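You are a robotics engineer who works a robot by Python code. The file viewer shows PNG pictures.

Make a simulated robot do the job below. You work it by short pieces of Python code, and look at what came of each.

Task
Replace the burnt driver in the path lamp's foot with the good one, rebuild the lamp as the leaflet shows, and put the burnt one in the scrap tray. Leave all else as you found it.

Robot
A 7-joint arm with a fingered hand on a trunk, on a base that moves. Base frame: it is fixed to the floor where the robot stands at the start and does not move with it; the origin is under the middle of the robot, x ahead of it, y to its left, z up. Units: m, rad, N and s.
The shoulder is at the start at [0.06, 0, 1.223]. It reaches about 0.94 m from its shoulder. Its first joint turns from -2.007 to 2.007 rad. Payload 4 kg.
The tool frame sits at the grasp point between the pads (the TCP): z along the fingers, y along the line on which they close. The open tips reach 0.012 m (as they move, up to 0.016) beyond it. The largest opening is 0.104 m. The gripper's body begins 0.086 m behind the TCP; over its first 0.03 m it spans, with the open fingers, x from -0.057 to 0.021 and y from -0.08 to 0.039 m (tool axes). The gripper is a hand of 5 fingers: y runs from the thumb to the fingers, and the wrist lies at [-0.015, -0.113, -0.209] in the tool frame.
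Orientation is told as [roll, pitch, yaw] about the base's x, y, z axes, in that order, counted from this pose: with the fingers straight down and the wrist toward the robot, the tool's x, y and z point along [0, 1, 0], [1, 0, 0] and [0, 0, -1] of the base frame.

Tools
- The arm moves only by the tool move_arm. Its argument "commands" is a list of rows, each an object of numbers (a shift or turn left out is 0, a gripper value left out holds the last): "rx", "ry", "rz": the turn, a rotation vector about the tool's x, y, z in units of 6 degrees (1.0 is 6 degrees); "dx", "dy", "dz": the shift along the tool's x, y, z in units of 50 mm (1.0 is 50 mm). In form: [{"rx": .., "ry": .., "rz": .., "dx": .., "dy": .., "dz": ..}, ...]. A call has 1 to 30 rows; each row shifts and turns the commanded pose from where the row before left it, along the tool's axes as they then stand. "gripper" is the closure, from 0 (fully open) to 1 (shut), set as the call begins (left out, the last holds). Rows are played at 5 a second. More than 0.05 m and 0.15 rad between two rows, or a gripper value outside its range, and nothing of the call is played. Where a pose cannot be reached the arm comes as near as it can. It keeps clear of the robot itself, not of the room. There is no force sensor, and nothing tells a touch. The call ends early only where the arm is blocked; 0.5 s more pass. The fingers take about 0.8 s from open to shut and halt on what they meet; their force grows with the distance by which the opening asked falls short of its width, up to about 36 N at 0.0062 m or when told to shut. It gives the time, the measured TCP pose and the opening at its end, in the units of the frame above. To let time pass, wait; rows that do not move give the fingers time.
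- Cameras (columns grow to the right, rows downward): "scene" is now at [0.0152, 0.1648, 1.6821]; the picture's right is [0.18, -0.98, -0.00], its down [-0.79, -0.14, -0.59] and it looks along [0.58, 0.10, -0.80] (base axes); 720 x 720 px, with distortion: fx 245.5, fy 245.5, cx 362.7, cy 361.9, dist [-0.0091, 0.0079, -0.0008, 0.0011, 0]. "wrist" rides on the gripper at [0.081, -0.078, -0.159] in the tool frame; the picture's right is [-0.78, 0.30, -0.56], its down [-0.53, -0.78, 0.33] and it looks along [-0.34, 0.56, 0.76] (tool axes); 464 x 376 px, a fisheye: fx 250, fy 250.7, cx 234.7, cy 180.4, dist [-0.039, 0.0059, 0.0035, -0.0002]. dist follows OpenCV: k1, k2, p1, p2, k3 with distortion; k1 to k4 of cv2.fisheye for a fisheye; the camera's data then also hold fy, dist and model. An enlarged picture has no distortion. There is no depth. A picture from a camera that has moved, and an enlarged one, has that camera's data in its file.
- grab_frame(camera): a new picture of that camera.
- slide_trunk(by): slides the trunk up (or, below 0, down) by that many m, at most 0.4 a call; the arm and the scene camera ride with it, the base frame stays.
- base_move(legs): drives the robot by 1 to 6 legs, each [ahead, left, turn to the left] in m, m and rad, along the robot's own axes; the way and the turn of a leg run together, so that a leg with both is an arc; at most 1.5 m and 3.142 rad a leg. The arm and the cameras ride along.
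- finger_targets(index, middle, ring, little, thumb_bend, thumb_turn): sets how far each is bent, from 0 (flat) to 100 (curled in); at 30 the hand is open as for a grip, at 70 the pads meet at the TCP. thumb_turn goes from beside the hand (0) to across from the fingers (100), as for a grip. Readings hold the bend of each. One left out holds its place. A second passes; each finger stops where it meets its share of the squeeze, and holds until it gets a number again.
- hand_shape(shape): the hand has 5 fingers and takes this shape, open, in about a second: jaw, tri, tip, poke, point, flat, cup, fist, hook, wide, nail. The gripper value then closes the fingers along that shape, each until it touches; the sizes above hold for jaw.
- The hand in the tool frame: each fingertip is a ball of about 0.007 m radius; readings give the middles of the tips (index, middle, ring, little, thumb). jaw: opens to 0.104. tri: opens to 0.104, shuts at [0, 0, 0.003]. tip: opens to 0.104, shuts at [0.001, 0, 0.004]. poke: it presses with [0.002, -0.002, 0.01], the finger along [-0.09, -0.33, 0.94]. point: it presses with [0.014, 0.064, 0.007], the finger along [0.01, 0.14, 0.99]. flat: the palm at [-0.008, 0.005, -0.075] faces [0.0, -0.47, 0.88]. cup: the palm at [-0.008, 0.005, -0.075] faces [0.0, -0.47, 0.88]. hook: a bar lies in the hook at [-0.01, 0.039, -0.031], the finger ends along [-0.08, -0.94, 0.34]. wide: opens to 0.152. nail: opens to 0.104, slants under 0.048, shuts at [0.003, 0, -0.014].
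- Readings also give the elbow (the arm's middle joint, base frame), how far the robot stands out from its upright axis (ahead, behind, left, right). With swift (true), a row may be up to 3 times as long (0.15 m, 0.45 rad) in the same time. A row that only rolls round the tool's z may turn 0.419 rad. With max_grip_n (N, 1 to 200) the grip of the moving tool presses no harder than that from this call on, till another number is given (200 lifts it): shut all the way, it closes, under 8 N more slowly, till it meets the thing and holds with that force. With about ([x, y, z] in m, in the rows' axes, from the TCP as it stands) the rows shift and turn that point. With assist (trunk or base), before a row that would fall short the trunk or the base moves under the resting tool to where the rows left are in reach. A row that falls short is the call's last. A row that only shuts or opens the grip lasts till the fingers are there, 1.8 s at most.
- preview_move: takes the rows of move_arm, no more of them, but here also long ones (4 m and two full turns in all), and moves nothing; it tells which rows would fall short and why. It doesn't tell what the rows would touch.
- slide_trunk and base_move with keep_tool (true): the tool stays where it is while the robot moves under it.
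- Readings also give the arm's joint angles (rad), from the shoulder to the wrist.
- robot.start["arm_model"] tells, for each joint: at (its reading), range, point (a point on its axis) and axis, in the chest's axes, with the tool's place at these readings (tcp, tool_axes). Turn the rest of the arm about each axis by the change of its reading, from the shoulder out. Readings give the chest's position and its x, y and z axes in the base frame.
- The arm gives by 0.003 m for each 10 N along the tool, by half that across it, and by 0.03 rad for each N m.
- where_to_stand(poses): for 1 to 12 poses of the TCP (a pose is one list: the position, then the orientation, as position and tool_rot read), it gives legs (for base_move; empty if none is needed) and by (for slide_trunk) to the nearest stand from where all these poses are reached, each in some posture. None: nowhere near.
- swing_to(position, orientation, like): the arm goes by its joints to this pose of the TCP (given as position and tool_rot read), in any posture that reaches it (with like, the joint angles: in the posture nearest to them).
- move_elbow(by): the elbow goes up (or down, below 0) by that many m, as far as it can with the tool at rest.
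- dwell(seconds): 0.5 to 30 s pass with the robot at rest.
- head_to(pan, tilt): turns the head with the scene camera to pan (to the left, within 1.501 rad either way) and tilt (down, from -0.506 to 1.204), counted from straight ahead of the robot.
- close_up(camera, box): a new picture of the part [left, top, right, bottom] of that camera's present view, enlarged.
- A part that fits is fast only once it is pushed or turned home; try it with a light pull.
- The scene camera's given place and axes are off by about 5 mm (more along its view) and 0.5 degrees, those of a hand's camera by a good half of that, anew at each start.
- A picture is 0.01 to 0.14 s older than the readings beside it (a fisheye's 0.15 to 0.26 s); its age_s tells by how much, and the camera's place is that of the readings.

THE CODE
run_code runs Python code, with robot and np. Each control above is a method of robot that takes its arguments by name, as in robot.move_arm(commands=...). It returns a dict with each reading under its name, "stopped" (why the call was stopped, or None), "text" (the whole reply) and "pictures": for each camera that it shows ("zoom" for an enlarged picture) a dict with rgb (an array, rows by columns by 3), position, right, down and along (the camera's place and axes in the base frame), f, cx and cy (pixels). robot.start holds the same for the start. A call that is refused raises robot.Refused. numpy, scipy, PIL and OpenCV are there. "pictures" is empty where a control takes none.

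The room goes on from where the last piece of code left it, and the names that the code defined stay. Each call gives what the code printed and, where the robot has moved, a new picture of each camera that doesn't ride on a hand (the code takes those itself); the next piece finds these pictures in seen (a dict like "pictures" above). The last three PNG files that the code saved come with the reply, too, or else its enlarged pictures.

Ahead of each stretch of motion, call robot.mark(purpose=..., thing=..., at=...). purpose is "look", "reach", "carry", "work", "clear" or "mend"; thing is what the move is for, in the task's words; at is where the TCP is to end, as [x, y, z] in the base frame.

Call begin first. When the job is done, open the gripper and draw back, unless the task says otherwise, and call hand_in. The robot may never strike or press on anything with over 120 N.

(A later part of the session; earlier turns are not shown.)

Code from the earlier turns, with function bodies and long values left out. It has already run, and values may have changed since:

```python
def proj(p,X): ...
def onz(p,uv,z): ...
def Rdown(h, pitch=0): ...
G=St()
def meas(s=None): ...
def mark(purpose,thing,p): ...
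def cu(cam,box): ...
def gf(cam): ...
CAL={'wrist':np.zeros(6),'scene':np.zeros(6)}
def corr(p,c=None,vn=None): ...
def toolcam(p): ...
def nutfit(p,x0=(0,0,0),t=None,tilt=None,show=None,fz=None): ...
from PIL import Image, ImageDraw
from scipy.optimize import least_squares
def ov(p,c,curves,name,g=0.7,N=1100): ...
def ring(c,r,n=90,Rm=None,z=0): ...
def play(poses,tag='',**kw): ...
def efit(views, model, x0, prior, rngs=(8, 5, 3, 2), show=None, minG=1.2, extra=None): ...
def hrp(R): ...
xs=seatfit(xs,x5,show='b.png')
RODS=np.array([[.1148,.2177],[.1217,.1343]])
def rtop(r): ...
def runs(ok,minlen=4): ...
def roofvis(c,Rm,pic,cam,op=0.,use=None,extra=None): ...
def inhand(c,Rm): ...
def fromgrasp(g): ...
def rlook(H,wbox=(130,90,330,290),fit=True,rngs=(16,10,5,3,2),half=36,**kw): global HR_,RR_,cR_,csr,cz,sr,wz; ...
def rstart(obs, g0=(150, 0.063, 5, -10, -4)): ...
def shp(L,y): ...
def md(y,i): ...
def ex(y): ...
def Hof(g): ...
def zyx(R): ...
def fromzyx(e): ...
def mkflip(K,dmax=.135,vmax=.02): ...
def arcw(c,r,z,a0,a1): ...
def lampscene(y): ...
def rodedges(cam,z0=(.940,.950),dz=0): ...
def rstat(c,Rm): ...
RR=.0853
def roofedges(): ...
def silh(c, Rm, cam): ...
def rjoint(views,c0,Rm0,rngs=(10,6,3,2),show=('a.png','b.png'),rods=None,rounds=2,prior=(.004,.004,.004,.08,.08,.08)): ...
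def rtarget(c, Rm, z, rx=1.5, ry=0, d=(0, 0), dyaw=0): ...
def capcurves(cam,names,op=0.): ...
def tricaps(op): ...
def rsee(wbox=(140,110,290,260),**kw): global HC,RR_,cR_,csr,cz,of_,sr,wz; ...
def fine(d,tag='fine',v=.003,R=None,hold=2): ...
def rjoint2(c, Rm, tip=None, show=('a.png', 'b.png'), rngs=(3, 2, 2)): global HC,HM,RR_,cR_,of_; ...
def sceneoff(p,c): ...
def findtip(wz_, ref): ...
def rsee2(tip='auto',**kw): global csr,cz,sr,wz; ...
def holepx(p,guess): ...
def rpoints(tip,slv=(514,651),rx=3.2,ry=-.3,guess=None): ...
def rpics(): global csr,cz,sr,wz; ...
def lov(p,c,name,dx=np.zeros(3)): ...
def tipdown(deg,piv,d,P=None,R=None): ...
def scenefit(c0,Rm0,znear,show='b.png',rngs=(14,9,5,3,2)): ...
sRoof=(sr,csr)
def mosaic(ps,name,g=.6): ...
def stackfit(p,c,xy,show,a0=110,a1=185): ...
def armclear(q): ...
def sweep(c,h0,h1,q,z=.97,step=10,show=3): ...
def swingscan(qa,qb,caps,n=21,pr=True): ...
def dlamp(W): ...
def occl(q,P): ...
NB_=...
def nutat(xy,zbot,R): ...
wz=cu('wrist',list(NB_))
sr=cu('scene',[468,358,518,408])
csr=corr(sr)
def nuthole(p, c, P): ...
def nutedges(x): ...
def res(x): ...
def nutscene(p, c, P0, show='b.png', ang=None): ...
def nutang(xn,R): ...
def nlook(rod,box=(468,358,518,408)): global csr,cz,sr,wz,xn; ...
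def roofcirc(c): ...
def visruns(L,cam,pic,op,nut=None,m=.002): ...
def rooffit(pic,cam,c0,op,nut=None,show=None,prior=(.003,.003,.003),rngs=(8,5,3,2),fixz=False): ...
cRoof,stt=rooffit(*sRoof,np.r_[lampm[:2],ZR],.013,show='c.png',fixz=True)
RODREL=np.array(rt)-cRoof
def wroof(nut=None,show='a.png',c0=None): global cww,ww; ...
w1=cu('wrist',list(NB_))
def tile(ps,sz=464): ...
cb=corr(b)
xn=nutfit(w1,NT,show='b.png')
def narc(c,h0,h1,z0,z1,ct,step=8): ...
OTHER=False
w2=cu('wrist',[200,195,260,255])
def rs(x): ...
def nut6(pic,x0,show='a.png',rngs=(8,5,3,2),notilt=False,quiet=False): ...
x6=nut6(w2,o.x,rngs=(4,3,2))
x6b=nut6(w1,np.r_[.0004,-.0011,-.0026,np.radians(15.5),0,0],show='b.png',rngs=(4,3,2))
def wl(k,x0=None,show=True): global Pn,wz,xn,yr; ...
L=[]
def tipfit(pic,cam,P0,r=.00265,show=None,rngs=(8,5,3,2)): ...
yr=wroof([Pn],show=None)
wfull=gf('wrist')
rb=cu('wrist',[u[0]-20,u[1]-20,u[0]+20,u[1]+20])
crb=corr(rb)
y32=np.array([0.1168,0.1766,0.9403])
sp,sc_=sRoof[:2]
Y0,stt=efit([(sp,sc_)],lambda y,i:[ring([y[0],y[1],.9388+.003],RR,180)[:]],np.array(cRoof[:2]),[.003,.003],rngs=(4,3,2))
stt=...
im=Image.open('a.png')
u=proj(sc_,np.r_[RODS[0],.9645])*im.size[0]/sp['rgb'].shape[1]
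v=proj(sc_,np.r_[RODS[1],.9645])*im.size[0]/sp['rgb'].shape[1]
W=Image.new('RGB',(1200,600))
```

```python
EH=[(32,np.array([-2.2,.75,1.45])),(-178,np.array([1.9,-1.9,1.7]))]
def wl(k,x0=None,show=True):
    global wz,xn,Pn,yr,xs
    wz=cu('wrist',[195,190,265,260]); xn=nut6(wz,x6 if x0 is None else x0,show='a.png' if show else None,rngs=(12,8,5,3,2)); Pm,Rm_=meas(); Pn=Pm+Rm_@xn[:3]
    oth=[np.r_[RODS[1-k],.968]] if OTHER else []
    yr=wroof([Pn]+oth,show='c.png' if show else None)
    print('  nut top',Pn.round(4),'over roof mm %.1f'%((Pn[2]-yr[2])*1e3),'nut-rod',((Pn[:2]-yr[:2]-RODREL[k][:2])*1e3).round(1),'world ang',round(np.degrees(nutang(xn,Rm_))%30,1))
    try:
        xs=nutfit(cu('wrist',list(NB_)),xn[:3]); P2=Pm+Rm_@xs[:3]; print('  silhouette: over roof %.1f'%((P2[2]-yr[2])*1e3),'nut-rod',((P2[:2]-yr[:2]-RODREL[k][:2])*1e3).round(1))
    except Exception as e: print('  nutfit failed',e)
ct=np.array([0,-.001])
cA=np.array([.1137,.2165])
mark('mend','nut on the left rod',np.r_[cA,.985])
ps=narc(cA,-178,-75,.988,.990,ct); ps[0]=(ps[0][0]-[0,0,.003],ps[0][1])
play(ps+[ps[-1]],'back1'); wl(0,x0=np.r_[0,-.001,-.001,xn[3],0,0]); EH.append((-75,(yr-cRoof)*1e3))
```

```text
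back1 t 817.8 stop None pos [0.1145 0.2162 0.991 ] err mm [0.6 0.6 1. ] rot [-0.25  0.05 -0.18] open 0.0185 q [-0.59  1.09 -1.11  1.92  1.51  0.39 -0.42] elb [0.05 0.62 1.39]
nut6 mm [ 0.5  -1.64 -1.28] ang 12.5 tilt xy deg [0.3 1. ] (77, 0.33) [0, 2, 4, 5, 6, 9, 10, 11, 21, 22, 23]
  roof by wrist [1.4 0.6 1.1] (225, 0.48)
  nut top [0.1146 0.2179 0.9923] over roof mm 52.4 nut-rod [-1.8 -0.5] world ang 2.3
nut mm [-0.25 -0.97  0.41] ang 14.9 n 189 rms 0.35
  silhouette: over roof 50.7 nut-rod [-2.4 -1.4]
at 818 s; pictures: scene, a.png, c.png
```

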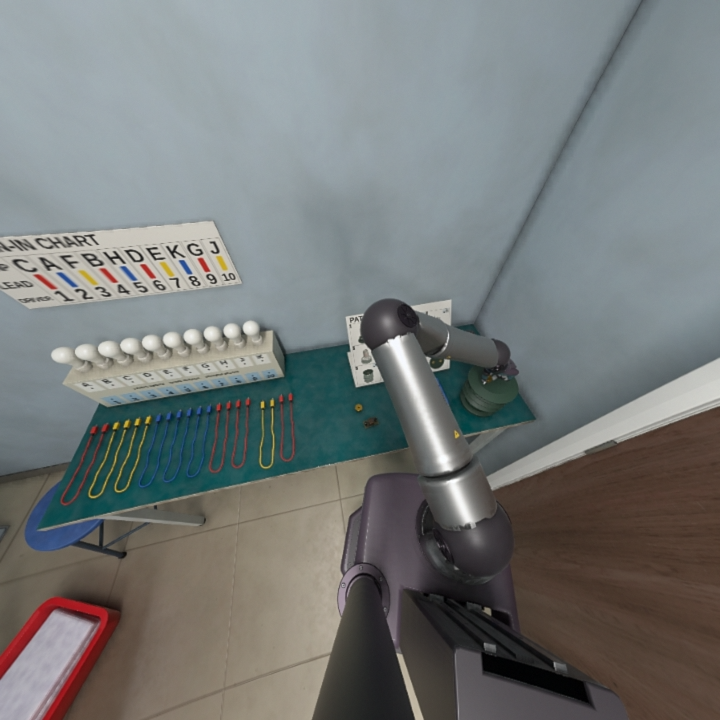

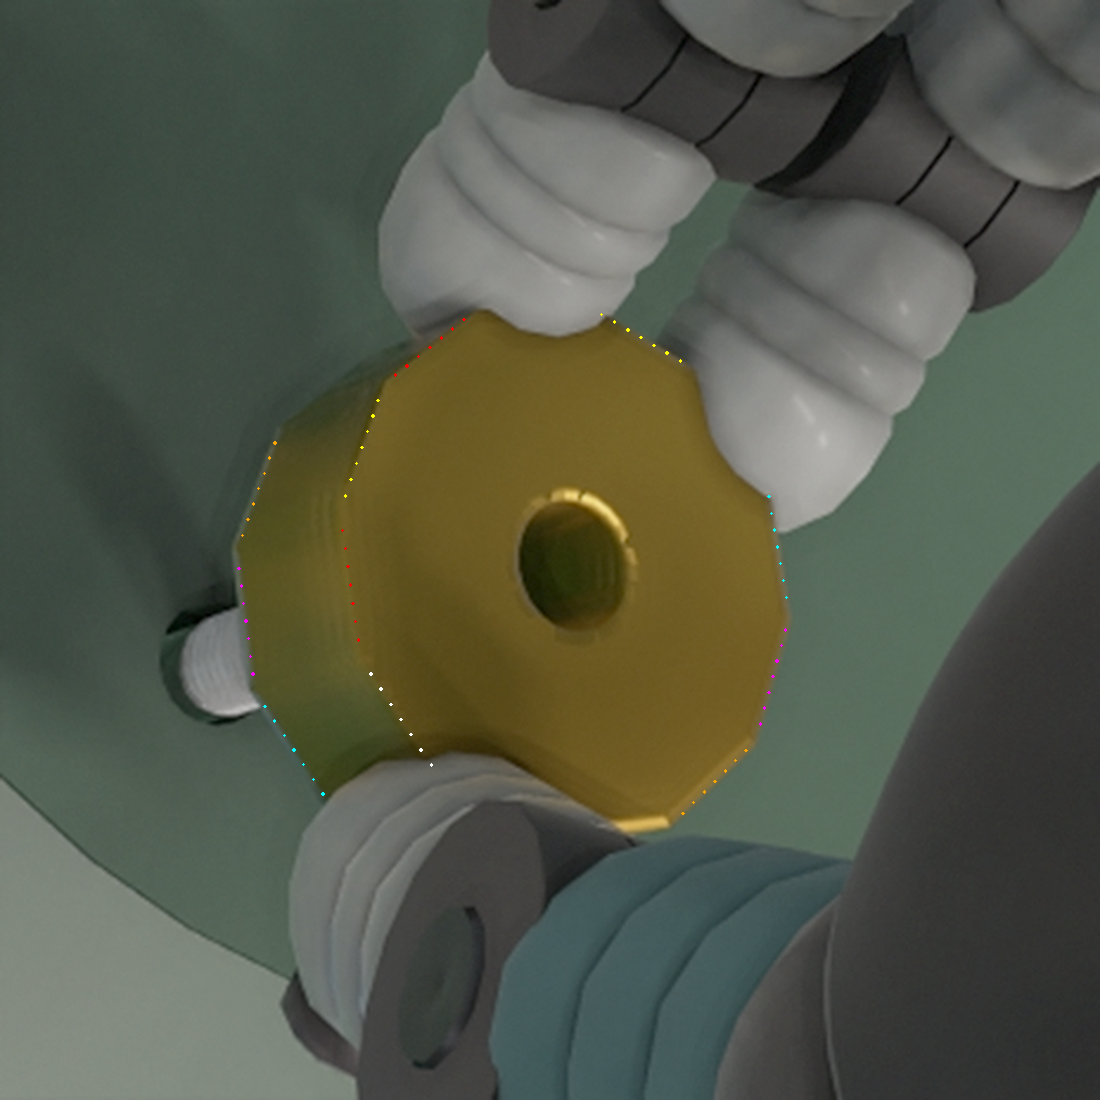

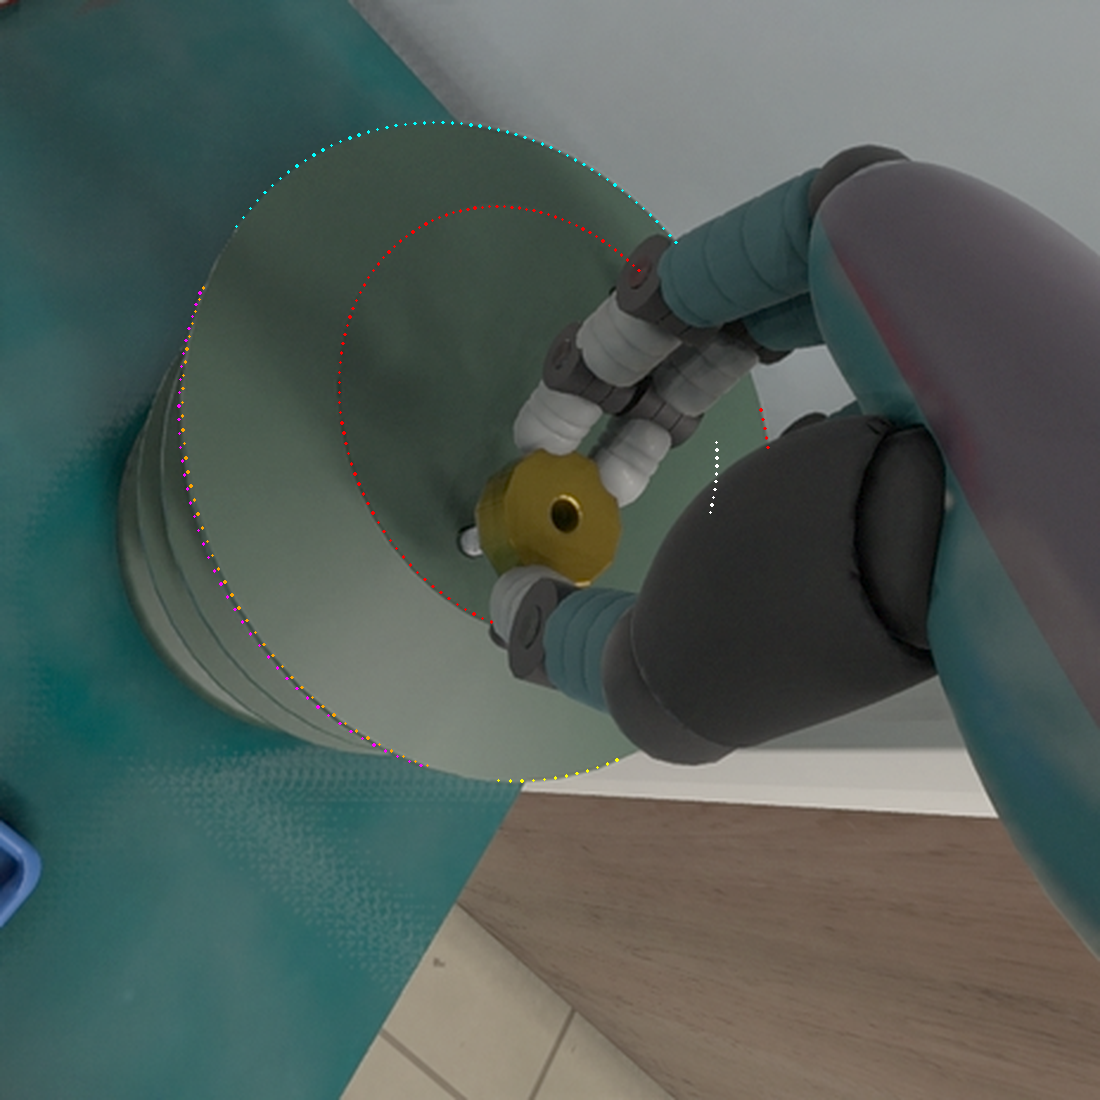

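```python
def both(k,box=(456,352,528,424),show=True):
    # nut top centre against the roof, by a ray of each camera
    global sr,csr,Pb
    sr=cu('scene',list(box)); csr=corr(sr)
    oth=[np.r_[RODS[1-k],.968]] if OTHER else []
    ys,st1=rooffit(sr,csr,cRoof,G.s['opening'],[Pn]+oth,'c.png' if show else None,fixz=True)
    Pm,Rm_=meas(); P0=Pn-yr+ys
    u=proj(corr(gf('scene')),P0); z2=cu('scene',[u[0]-14,u[1]-14,u[0]+14,u[1]+14]); cz2=corr(z2)
    y,st2=nutscene(z2,cz2,P0,show='b.png' if show else None,ang=nutang(xn,Rm_))
    o1=np.array(csr['position'])-ys; d1=np.r_[y[:2],P0[2]]-ys-o1
    o2=np.array(cww['position'])-yr; d2=Pn-yr-o2
    A=np.zeros((3,3));b_=np.zeros(3)
    for o_,d_ in((o1,d1),(o2,d2)):
        d_=d_/np.linalg.norm(d_);M=np.eye(3)-np.outer(d_,d_);A+=M;b_+=M@o_
    Pb=np.linalg.solve(A,b_); miss=np.linalg.norm(np.cross(Pb-o1,d1/np.linalg.norm(d1)))*2
    ang=np.degrees(np.arccos(d1@d2/np.linalg.norm(d1)/np.linalg.norm(d2)))
    print('  scene roof',((ys-cRoof)*1e3).round(1),st1,'nut',st2,'scene nut-rod at wrist z',((y[:2]-ys[:2]-RODREL[k][:2])*1e3).round(1))
    print('  BOTH over roof %.1f'%(Pb[2]*1e3),'nut-rod',((Pb[:2]-RODREL[k][:2])*1e3).round(1),'miss %.1f'%(miss*1e3),'ray angle %.0f'%ang)
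both(0)
```

```text
scene roof [-0.1 -0.   0. ] (255, 0.45) nut (29, 0.55) scene nut-rod at wrist z [ 0.  -0.8]
  BOTH over roof 54.5 nut-rod [-1.   0.7] miss 0.0 ray angle 40
at 818 s; pictures: c.png, b.png
```

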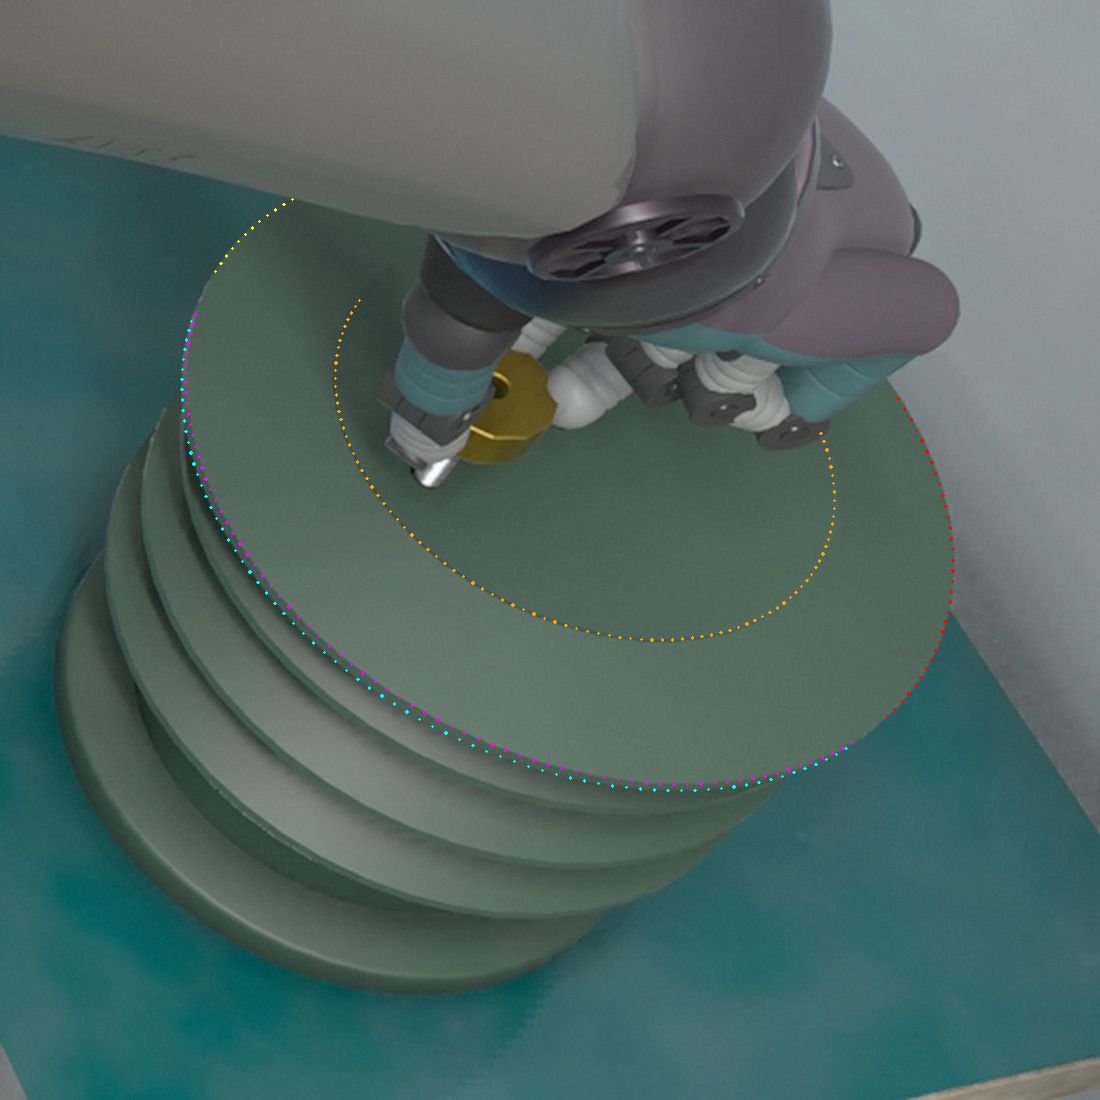

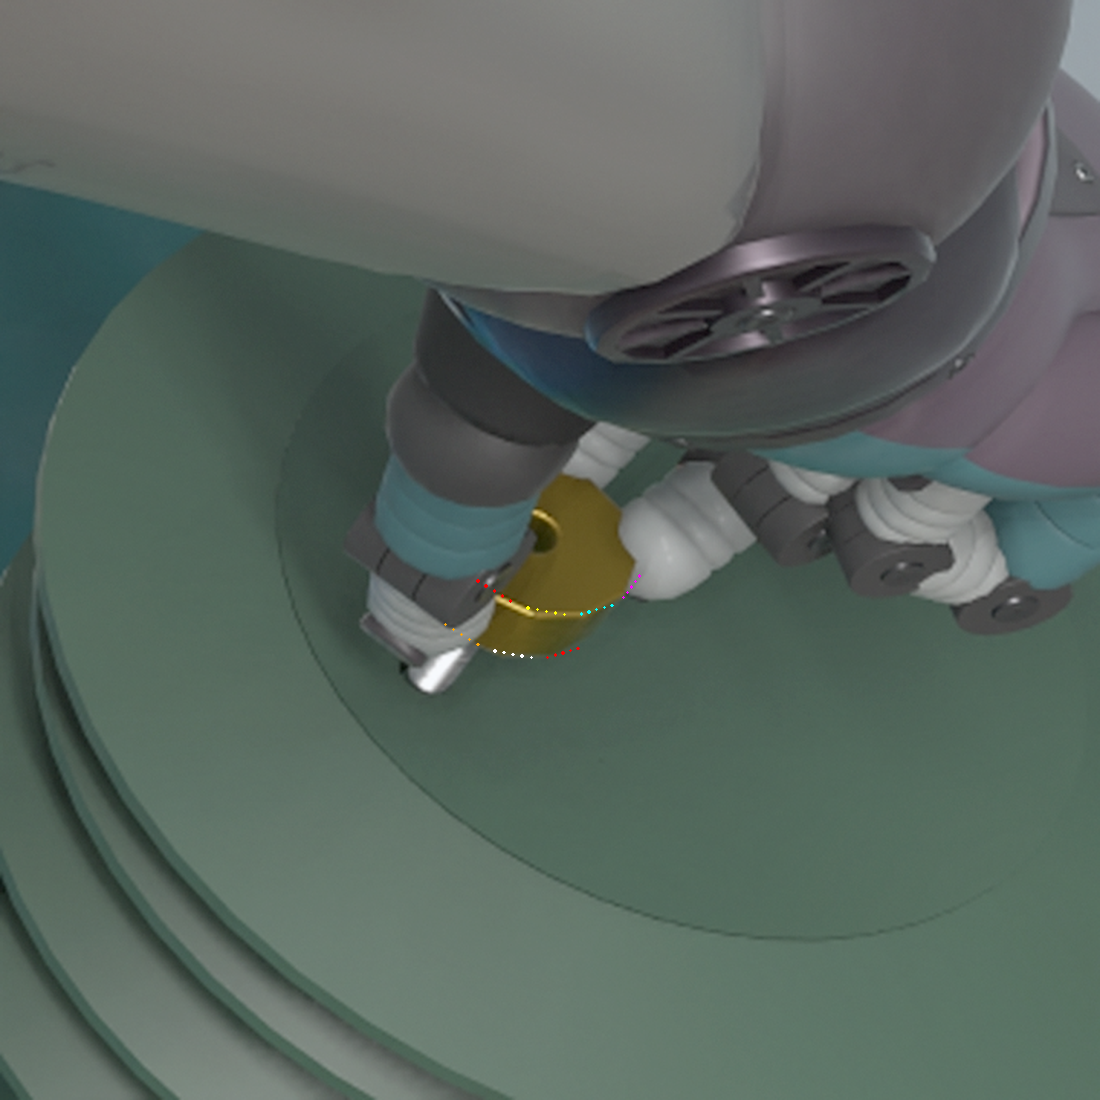

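```python
q=np.array(G.s['joint angles']); sweep(cA,-75,35,q,z=.988,step=10,show=3)
ps=narc(cA,-75,-20,.990,.988,ct)
play(ps+[ps[-1]],'back2'); wl(0,x0=xn); EH.append((-20,(yr-cRoof)*1e3)); both(0)
```

```text
h -75.0 [-0.58  1.1  -1.1   1.91  1.51  0.39 -0.43] 0.0 dq 0 elb [0.05 0.62 1.38] wall 0.188
  h -45.0 [-0.48  1.14 -1.17  1.95  2.02  0.78 -1.37] 0.0 dq 0.22 elb [0.06 0.59 1.37] wall 0.175
  h -15.0 [-0.31  1.16 -1.15  1.86  1.97  1.15 -1.84] 0.0 dq 0.13 elb [0.06 0.53 1.36] wall 0.177
  h 15.0 [-0.15  1.2  -1.13  1.67  1.8   1.45 -2.17] 0.0 dq 0.1 elb [0.06 0.48 1.35] wall 0.148
  h 35.0 [-0.08  1.25 -1.12  1.51  1.67  1.62 -2.36] 0.0 dq 0.1 elb [0.06 0.46 1.33] wall 0.114
back2 t 820.2 stop None pos [0.1147 0.216  0.991 ] err mm [ 0.  -0.1  3. ] rot [ 0.05 -0.02  0.17] open 0.0179 q [-0.3   1.06 -1.08  1.9   1.95  1.01 -1.82] elb [0.05 0.53 1.39]
nut6 mm [ 1.69 -1.68 -2.47] ang 15.9 tilt xy deg [3.2 1.5] (88, 0.27) [0, 2, 3, 4, 5, 6, 9, 10, 11, 12, 21, 22, 23]
  roof by wrist [-0.2  0.8  1.6] (222, 0.62)
  nut top [0.1137 0.2182 0.9935] over roof mm 53.0 nut-rod [-1.2 -0.4] world ang 24.3
nut mm [ 0.17 -0.59  0.89] ang 15.8 n 177 rms 0.24
  silhouette: over roof 49.7 nut-rod [-0.7 -2.2]
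  scene roof [-0.1  0.4  0. ] (180, 0.64) nut (60, 0.29) scene nut-rod at wrist z [-1.   0.9]
  BOTH over roof 53.0 nut-rod [-1.1  0.2] miss 1.2 ray angle 9
at 820 s; pictures: scene, a.png, c.png, b.png
```

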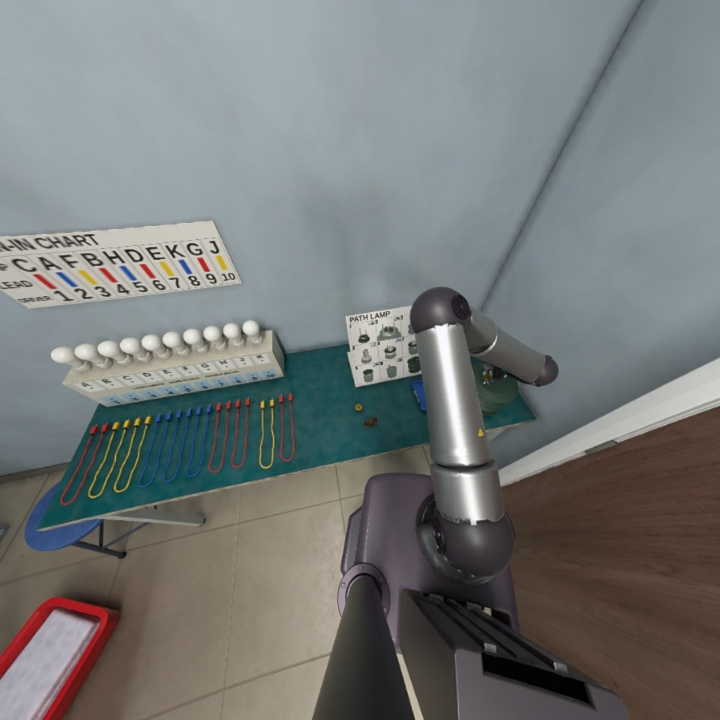

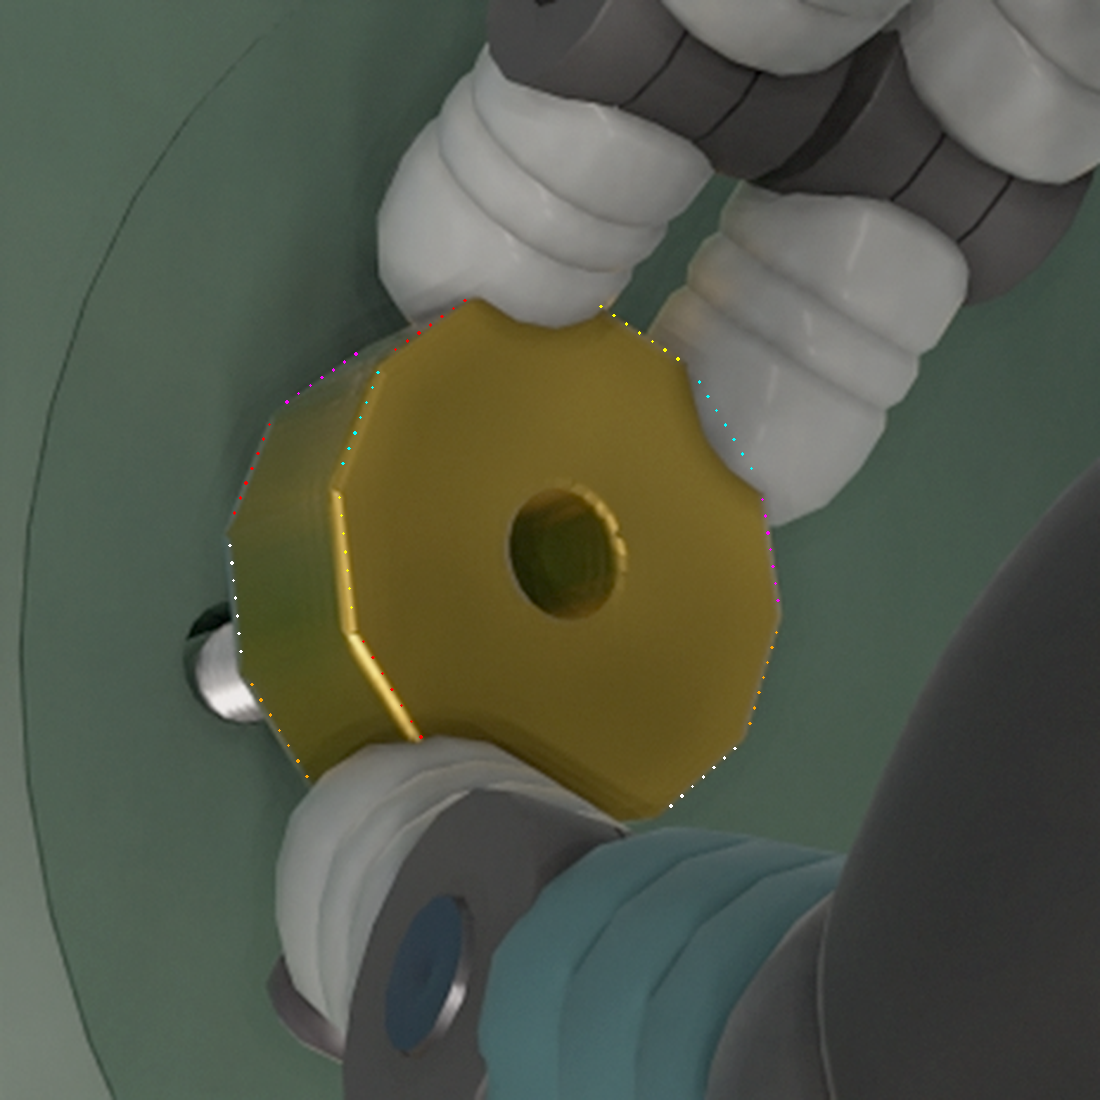

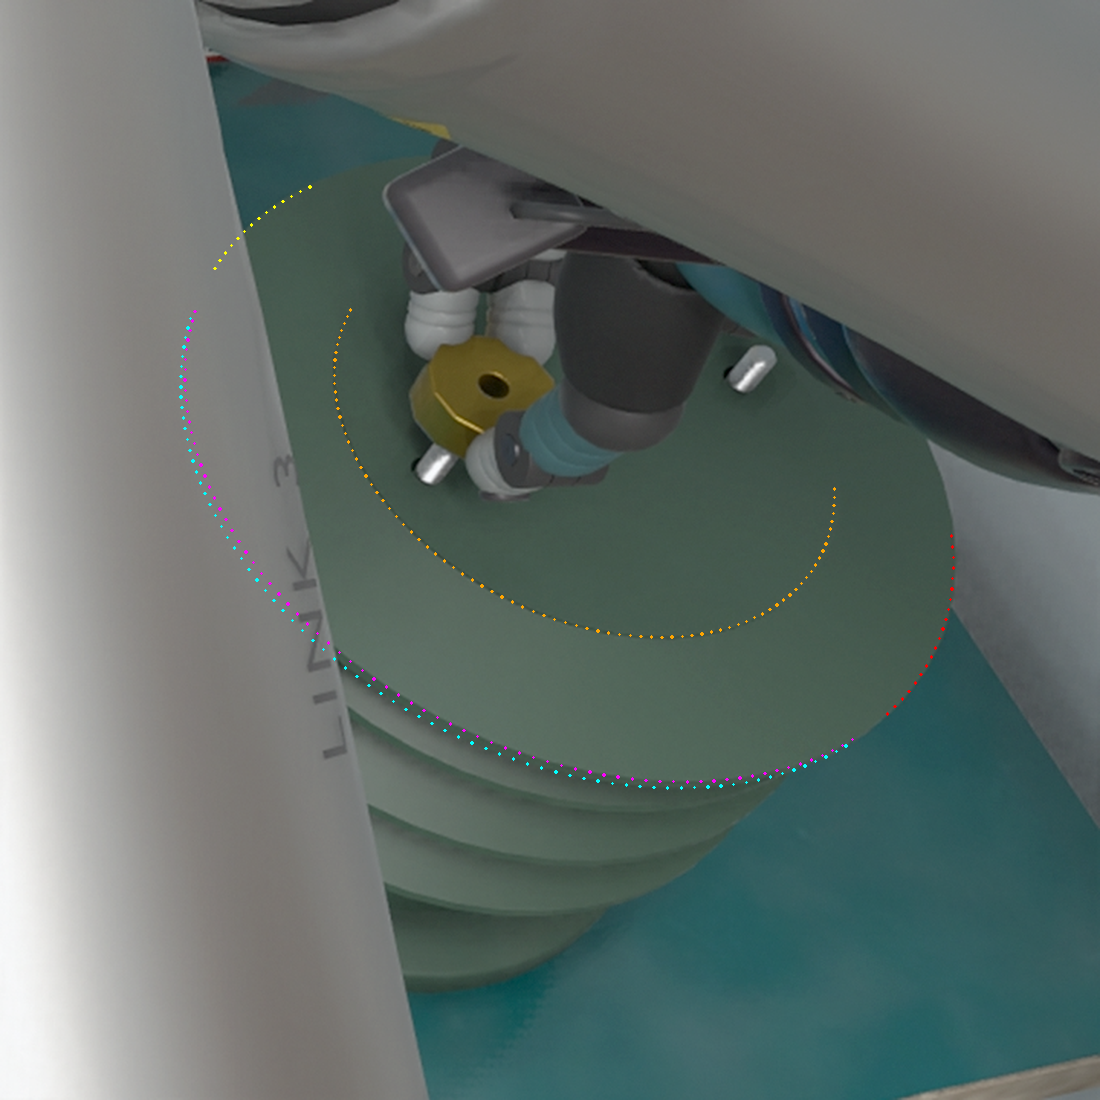

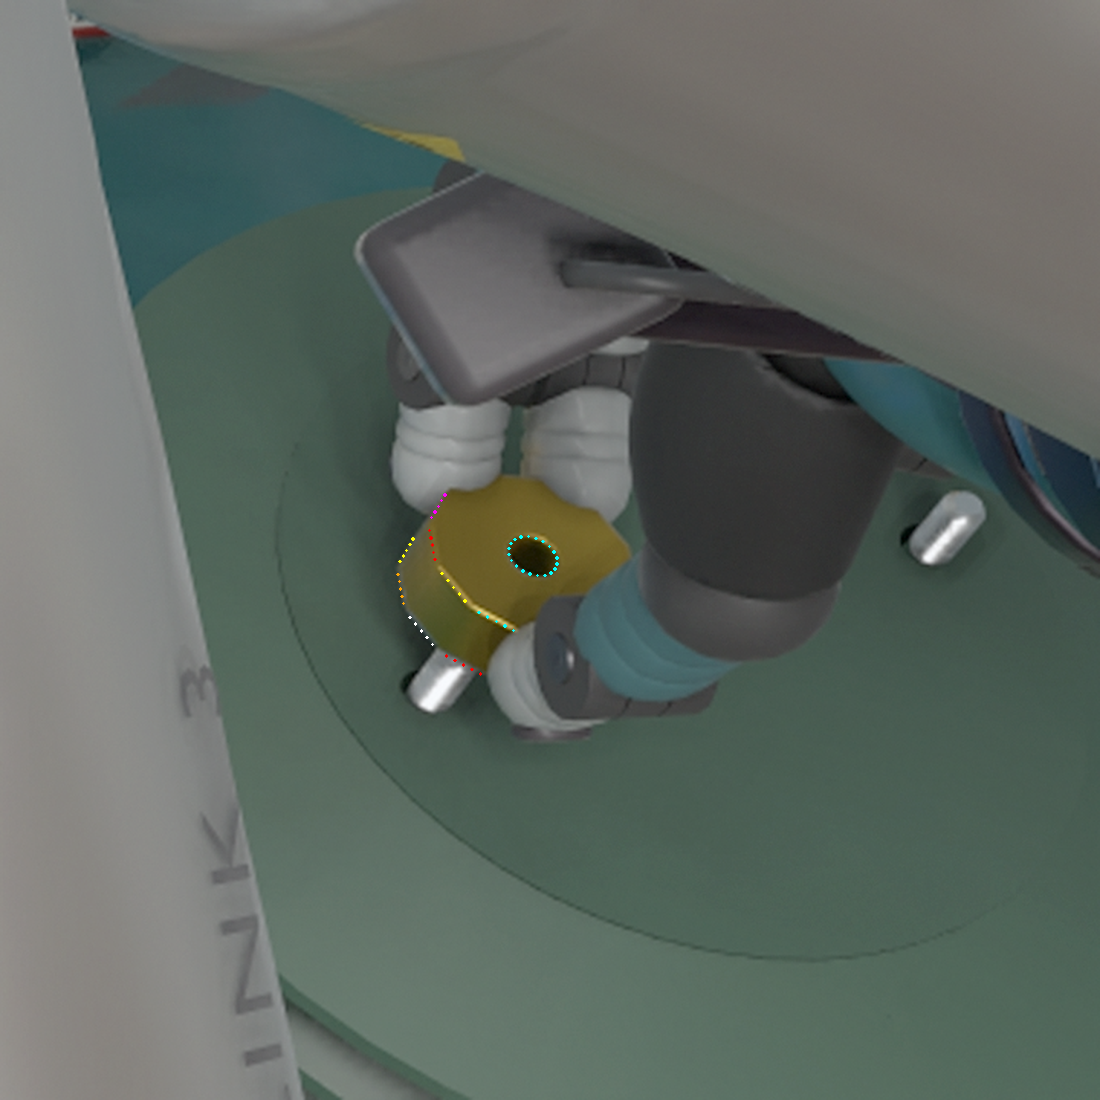

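```python
def tipcentre(s=None):
    F=np.array((s or G.s)['fingertips'])[[0,1,4],:2]
    o=least_squares(lambda x:np.linalg.norm(F-x[:2],axis=1)-x[2]+np.array([0,0,.0004]),[0,0,.018]); return o.x
def nutest(x,s=None):
    # slide the fitted top centre along its ray to agree with the fingertips
    o=np.array(toolcam(wz)['position']); d=x[:3]-o; d/=np.linalg.norm(d); c=tipcentre(s)[:2]
    t=((c-x[:2])@d[:2])/(d[:2]@d[:2]); P_=x[:3]+t*d; return P_,c
print(G.s['fingertips'],tipcentre(),nutest(xn),nutest(xs))
print('w1',tipcentre(w1['s']),nutest(x6b,w1['s'])); print('w2',tipcentre(w2['s']),nutest(x6,w2['s']))
def wl(k,x0=None,show=True):
    global wz,xn,Pn,yr,NTc,dN
    wz=cu('wrist',[195,190,265,260]); xn=nut6(wz,xn if x0 is None else x0,show='a.png' if show else None,rngs=(12,8,5,3,2)); Pm,Rm_=meas()
    NTc,c_=nutest(xn); Pn=Pm+Rm_@NTc
    oth=[np.r_[RODS[1-k],.968]] if OTHER else []
    yr=wroof([Pn]+oth,show='c.png' if show else None); dN=Pn[:2]-yr[:2]-RODREL[k][:2]
    print('  nut in tool',(NTc*1e3).round(1),'tips',(c_*1e3).round(1),'top',Pn.round(4),'over roof mm %.1f'%((Pn[2]-yr[2])*1e3),'nut-rod',(dN*1e3).round(1),'world ang',round(np.degrees(nutang(xn,Rm_))%30,1))
wl(0,show=False); both(0,show=False)
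```

```text
[[0.0086, 0.0154, 0.0036], [-0.0073, 0.0149, 0.0049], [-0.0247, -0.0041, -0.0655], [-0.037, -0.0054, -0.0706], [0.0016, -0.0191, 0.0033]] [ 0.0012 -0.0013  0.0182] (array([ 0.0012, -0.0012, -0.0015]), array([ 0.0012, -0.0013])) (array([ 0.001 , -0.0014, -0.0008]), array([ 0.0012, -0.0013]))
w1 [ 0.0013 -0.0014  0.0183] (array([ 0.0012, -0.0016, -0.0043]), array([ 0.0013, -0.0014]))
w2 [ 0.002  -0.0011  0.0186] (array([ 0.0008, -0.0024, -0.002 ]), array([ 0.002 , -0.0011]))
nut6 mm [ 1.5  -1.51 -2.04] ang 16.0 tilt xy deg [3.6 1. ] (81, 0.33) [0, 2, 3, 4, 5, 6, 9, 10, 11, 21, 22, 23]
  roof by wrist [-0.2  0.8  1.7] (218, 0.56)
  nut in tool [ 1.2 -1.2 -1.5] tips [ 1.2 -1.3] top [0.1139 0.2176 0.9925] over roof mm 52.0 nut-rod [-0.9 -1.1] world ang 24.2
  scene roof [-0.1  0.4  0. ] (179, 0.61) nut (55, 0.3) scene nut-rod at wrist z [-0.5  0.1]
  BOTH over roof 53.3 nut-rod [-1.2  0.4] miss 1.2 ray angle 9
at 820 s; pictures: 1389_zoom.png, 1390_zoom.png, 1392_zoom.png
```

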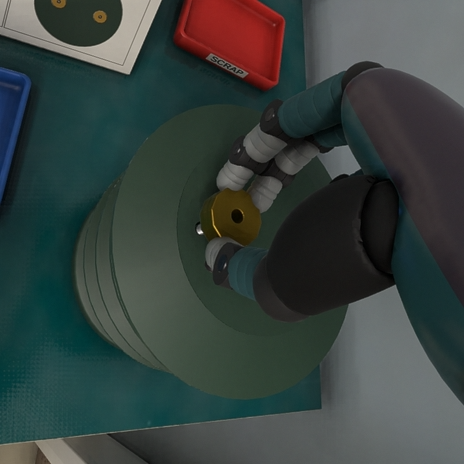

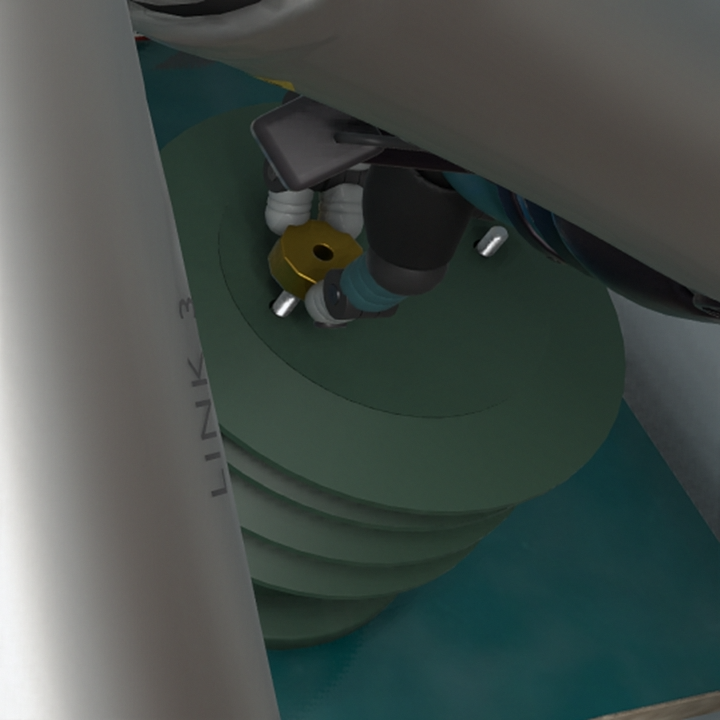

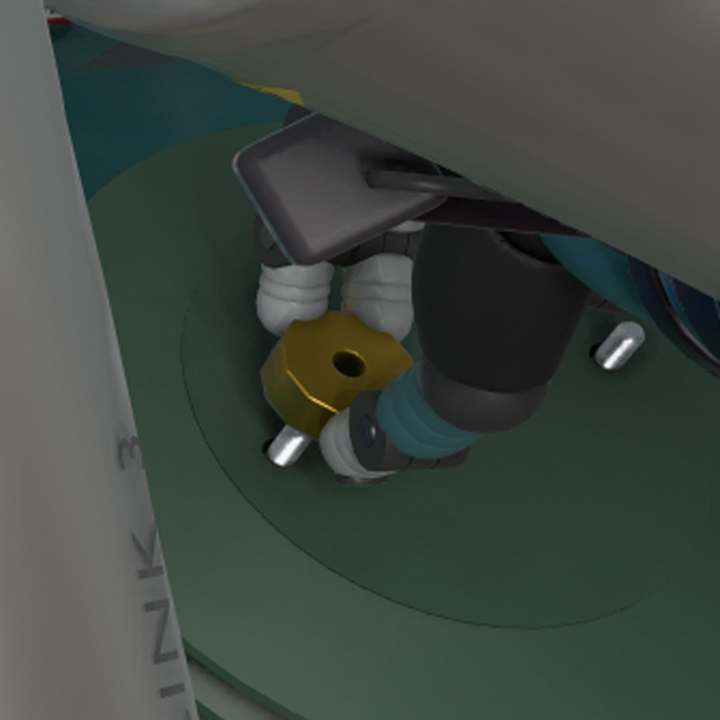

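```python
ct=np.array([.0012,-.0012])
def carc(h0,h1,z0,z1,cf,ct,step=8,blend=4):
    # arc whose nut axis follows cf(h), starting smoothly from the present command
    n=max(int(np.ceil(abs(h1-h0)/step)),1)+1;w=np.ones(n);w[0]=w[-1]=.5;f=np.cumsum(w)/w.sum();out=[]
    P=lambda h,z:np.r_[cf(h),z]-Rdown(h)@np.r_[ct[:2],0]
    d0=G.p-P(h0,z0)
    for i,a in enumerate(f):
        h=h0+(h1-h0)*a; out.append((P(h,z0+(z1-z0)*a)+d0*max(0,1-(i+1)/min(blend,n)),Rdown(h)))
    return out
HS=[-178,-75,-20,35]; EX=[1.9,1.4,-.2,-2.2]; EY=[-1.9,.6,.8,.75]
def eh(h): return np.array([np.interp(h,HS,EX),np.interp(h,HS,EY)])*1e-3
rodA=cRoof[:2]+RODREL[0][:2]; print(rodA)
cfA=lambda h: rodA+eh(h)+np.array([0,-.0007])
ps=carc(-20,35,.988,.982,cfA,ct); play(ps+[ps[-1]],'back3'); wl(0); both(0)
```

```text
[0.115  0.2178]
back3 t 822.3 stop None pos [0.1149 0.2198 0.9843] err mm [0.4 2.3 2.3] rot [ 0.02 -0.13 -0.23] open 0.0179 q [-0.05  1.18 -1.03  1.54  1.6   1.54 -2.38] elb [0.05 0.45 1.36]
nut6 mm [ 1.51 -1.6  -2.32] ang 15.3 tilt xy deg [2.9 2. ] (78, 0.34) [0, 2, 3, 4, 5, 6, 9, 10, 11, 21, 22, 23]
  roof by wrist [-1.4 -1.   2.3] (188, 0.48)
  nut in tool [ 1.2 -1.3 -1.6] tips [ 1.2 -1.3] top [0.1132 0.2201 0.9859] over roof mm 44.8 nut-rod [-0.4  3.3] world ang 19.4
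  scene roof [-0.3 -0.2  0. ] (112, 0.5) nut (0, nan) scene nut-rod at wrist z [-0.4  3.3]
  BOTH over roof 44.8 nut-rod [-0.4  3.3] miss 0.0 ray angle 28
at 822 s; pictures: scene, a.png, c.png, b.png
```

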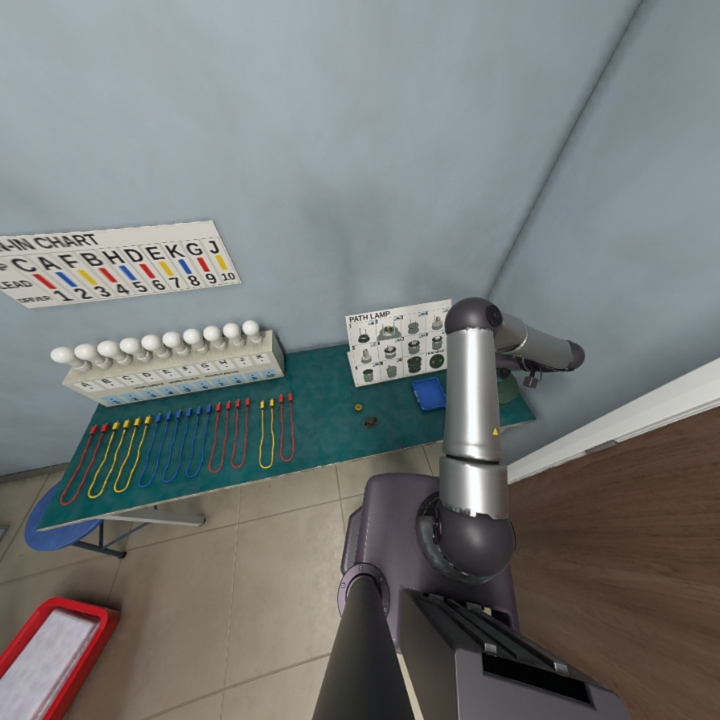

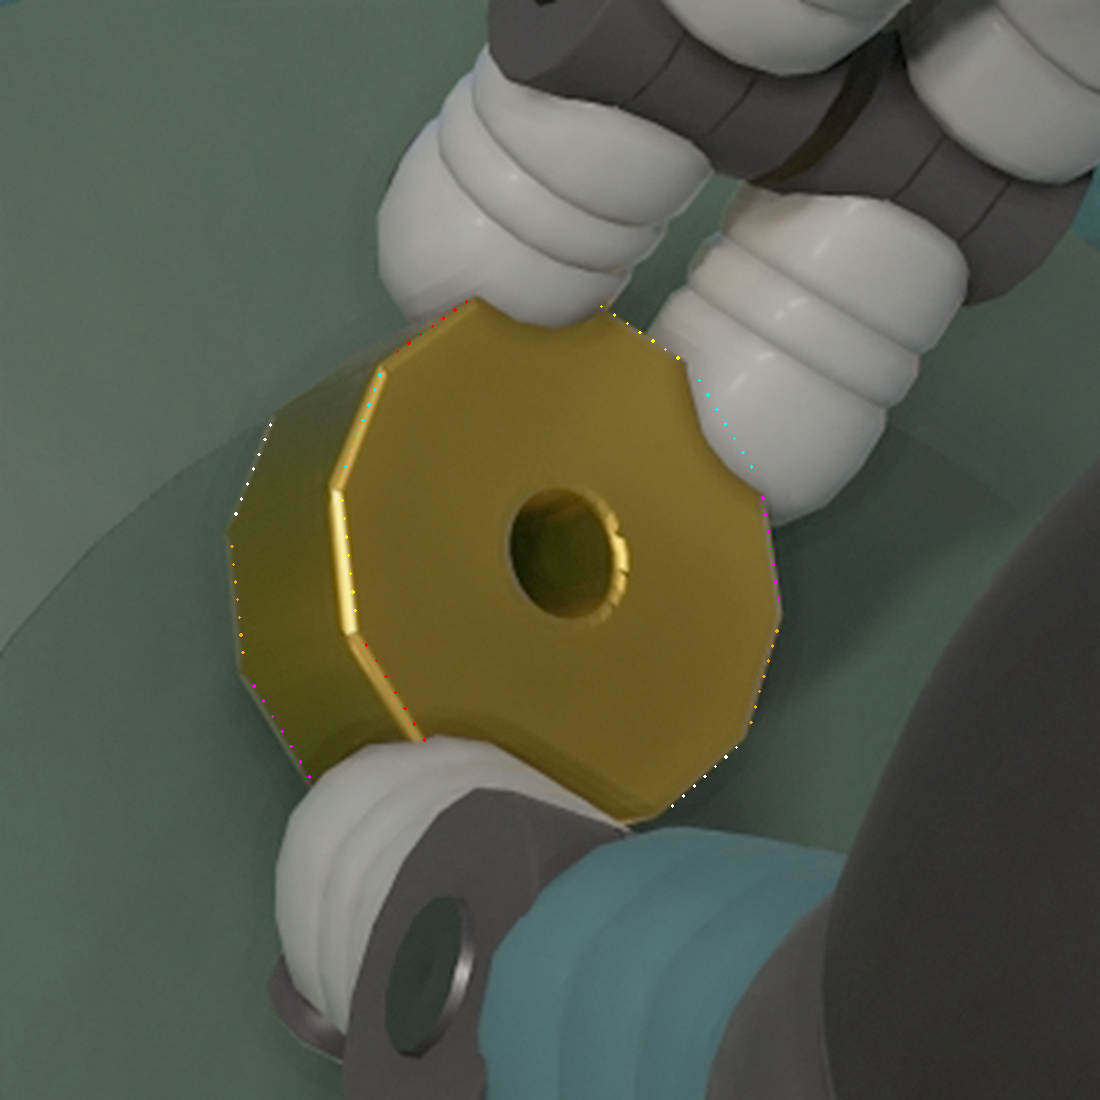

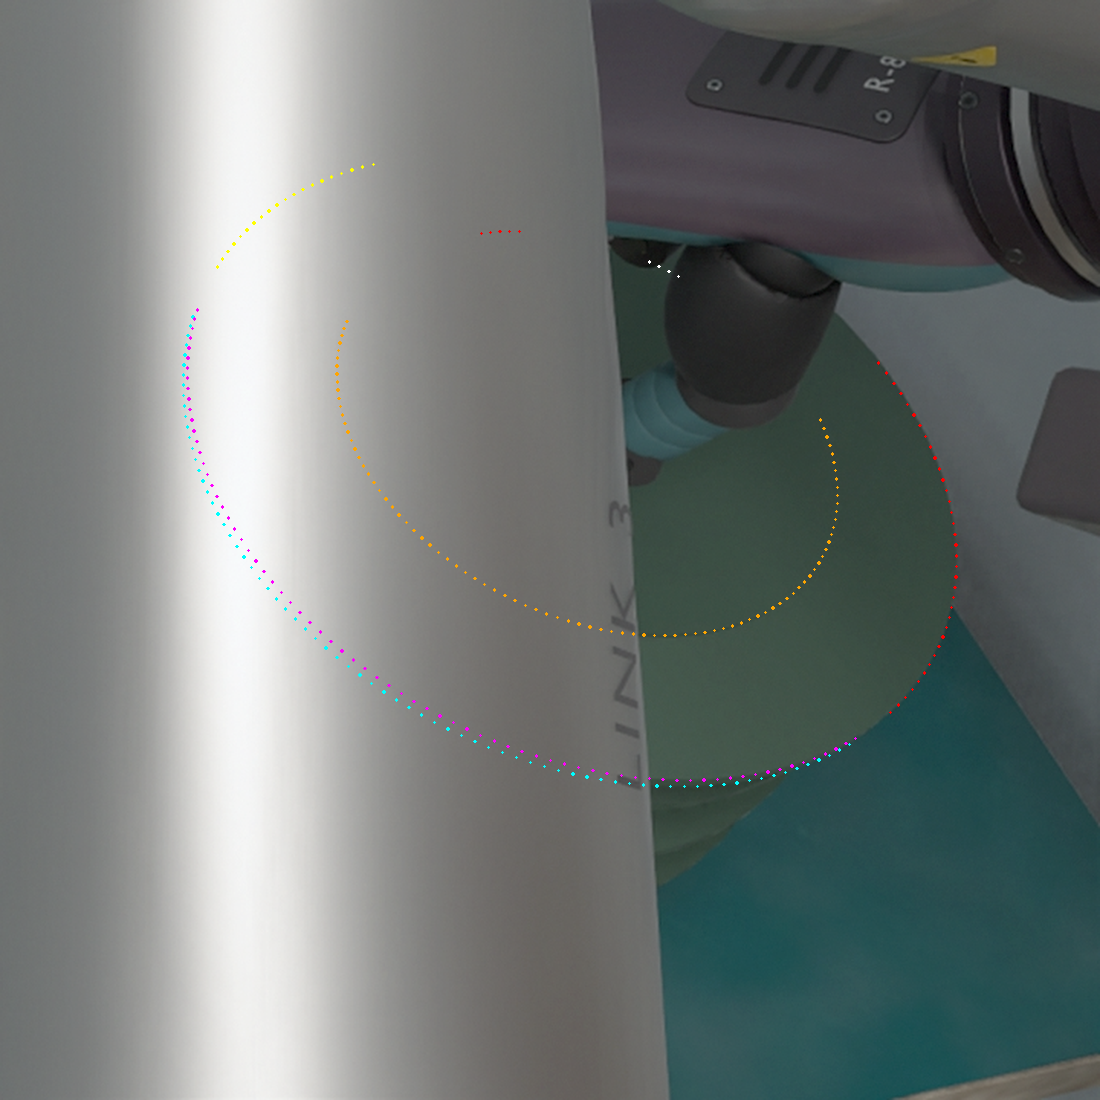

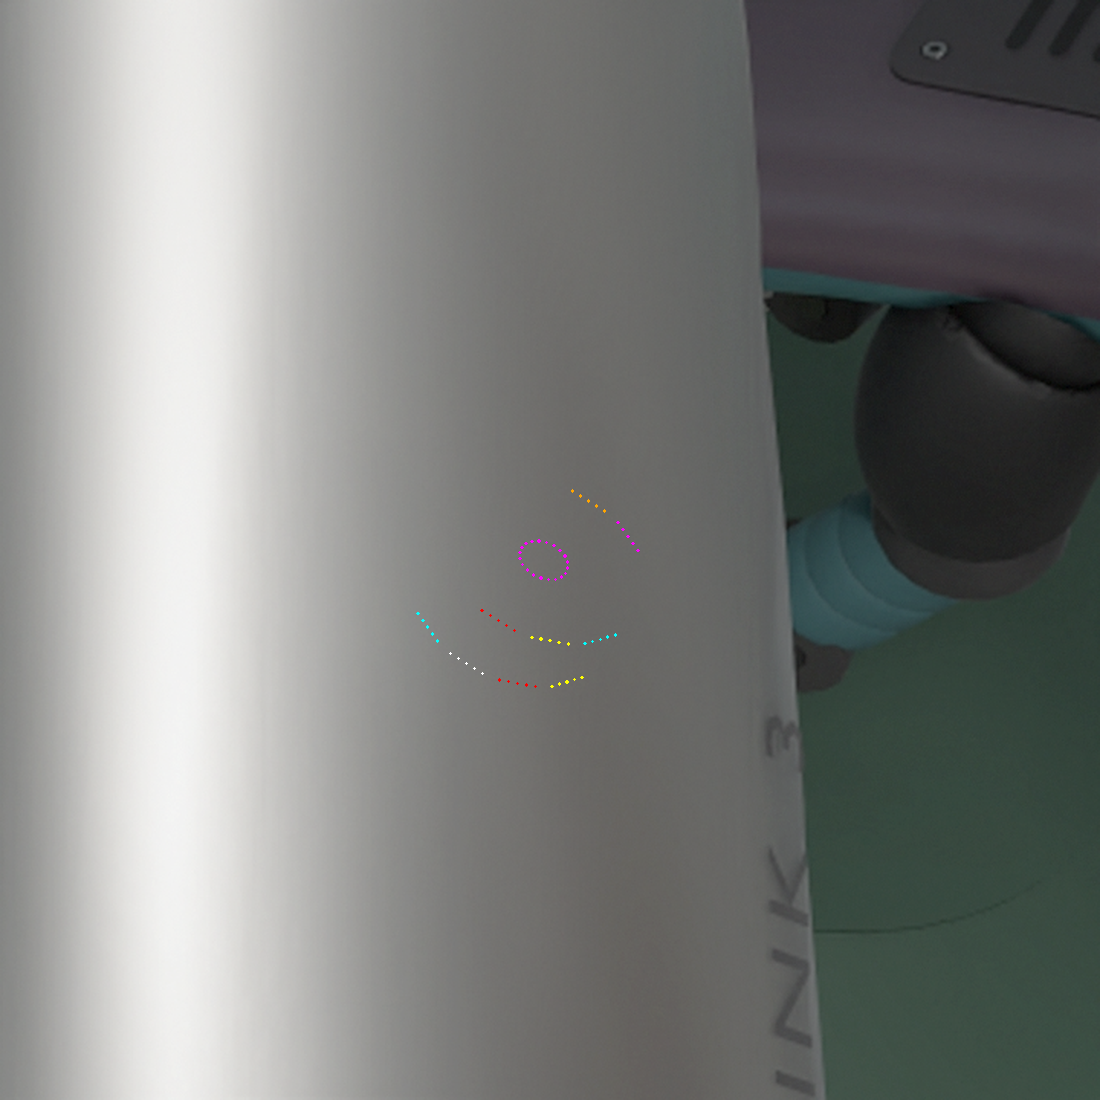

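```python
mark('mend','nut on the left rod',G.p+[.0004,-.0036,-.007])
fine([.0004,-.0036,-.002],v=.002,hold=2); wl(0,show=False)
```

```text
fine t 823.4 stop None pos [0.1156 0.215  0.9802] err mm [0.7 1.  0.2] rot [-0.06 -0.11 -0.17] open 0.0179 q [-0.04  1.19 -1.02  1.52  1.6   1.54 -2.38] elb [0.05 0.45 1.35]
nut6 mm [ 1.5  -1.57 -2.28] ang 15.2 tilt xy deg [3.  1.7] (77, 0.33) [0, 2, 3, 4, 5, 6, 9, 10, 11, 21, 22, 23]
  roof by wrist [-1.3 -1.1  1.8] (192, 0.62)
  nut in tool [ 1.2 -1.3 -1.6] tips [ 1.2 -1.3] top [0.1139 0.2152 0.9818] over roof mm 41.2 nut-rod [ 0.2 -1.5] world ang 19.6
at 823 s; pictures: scene, 1401_zoom.png, 1402_zoom.png
```

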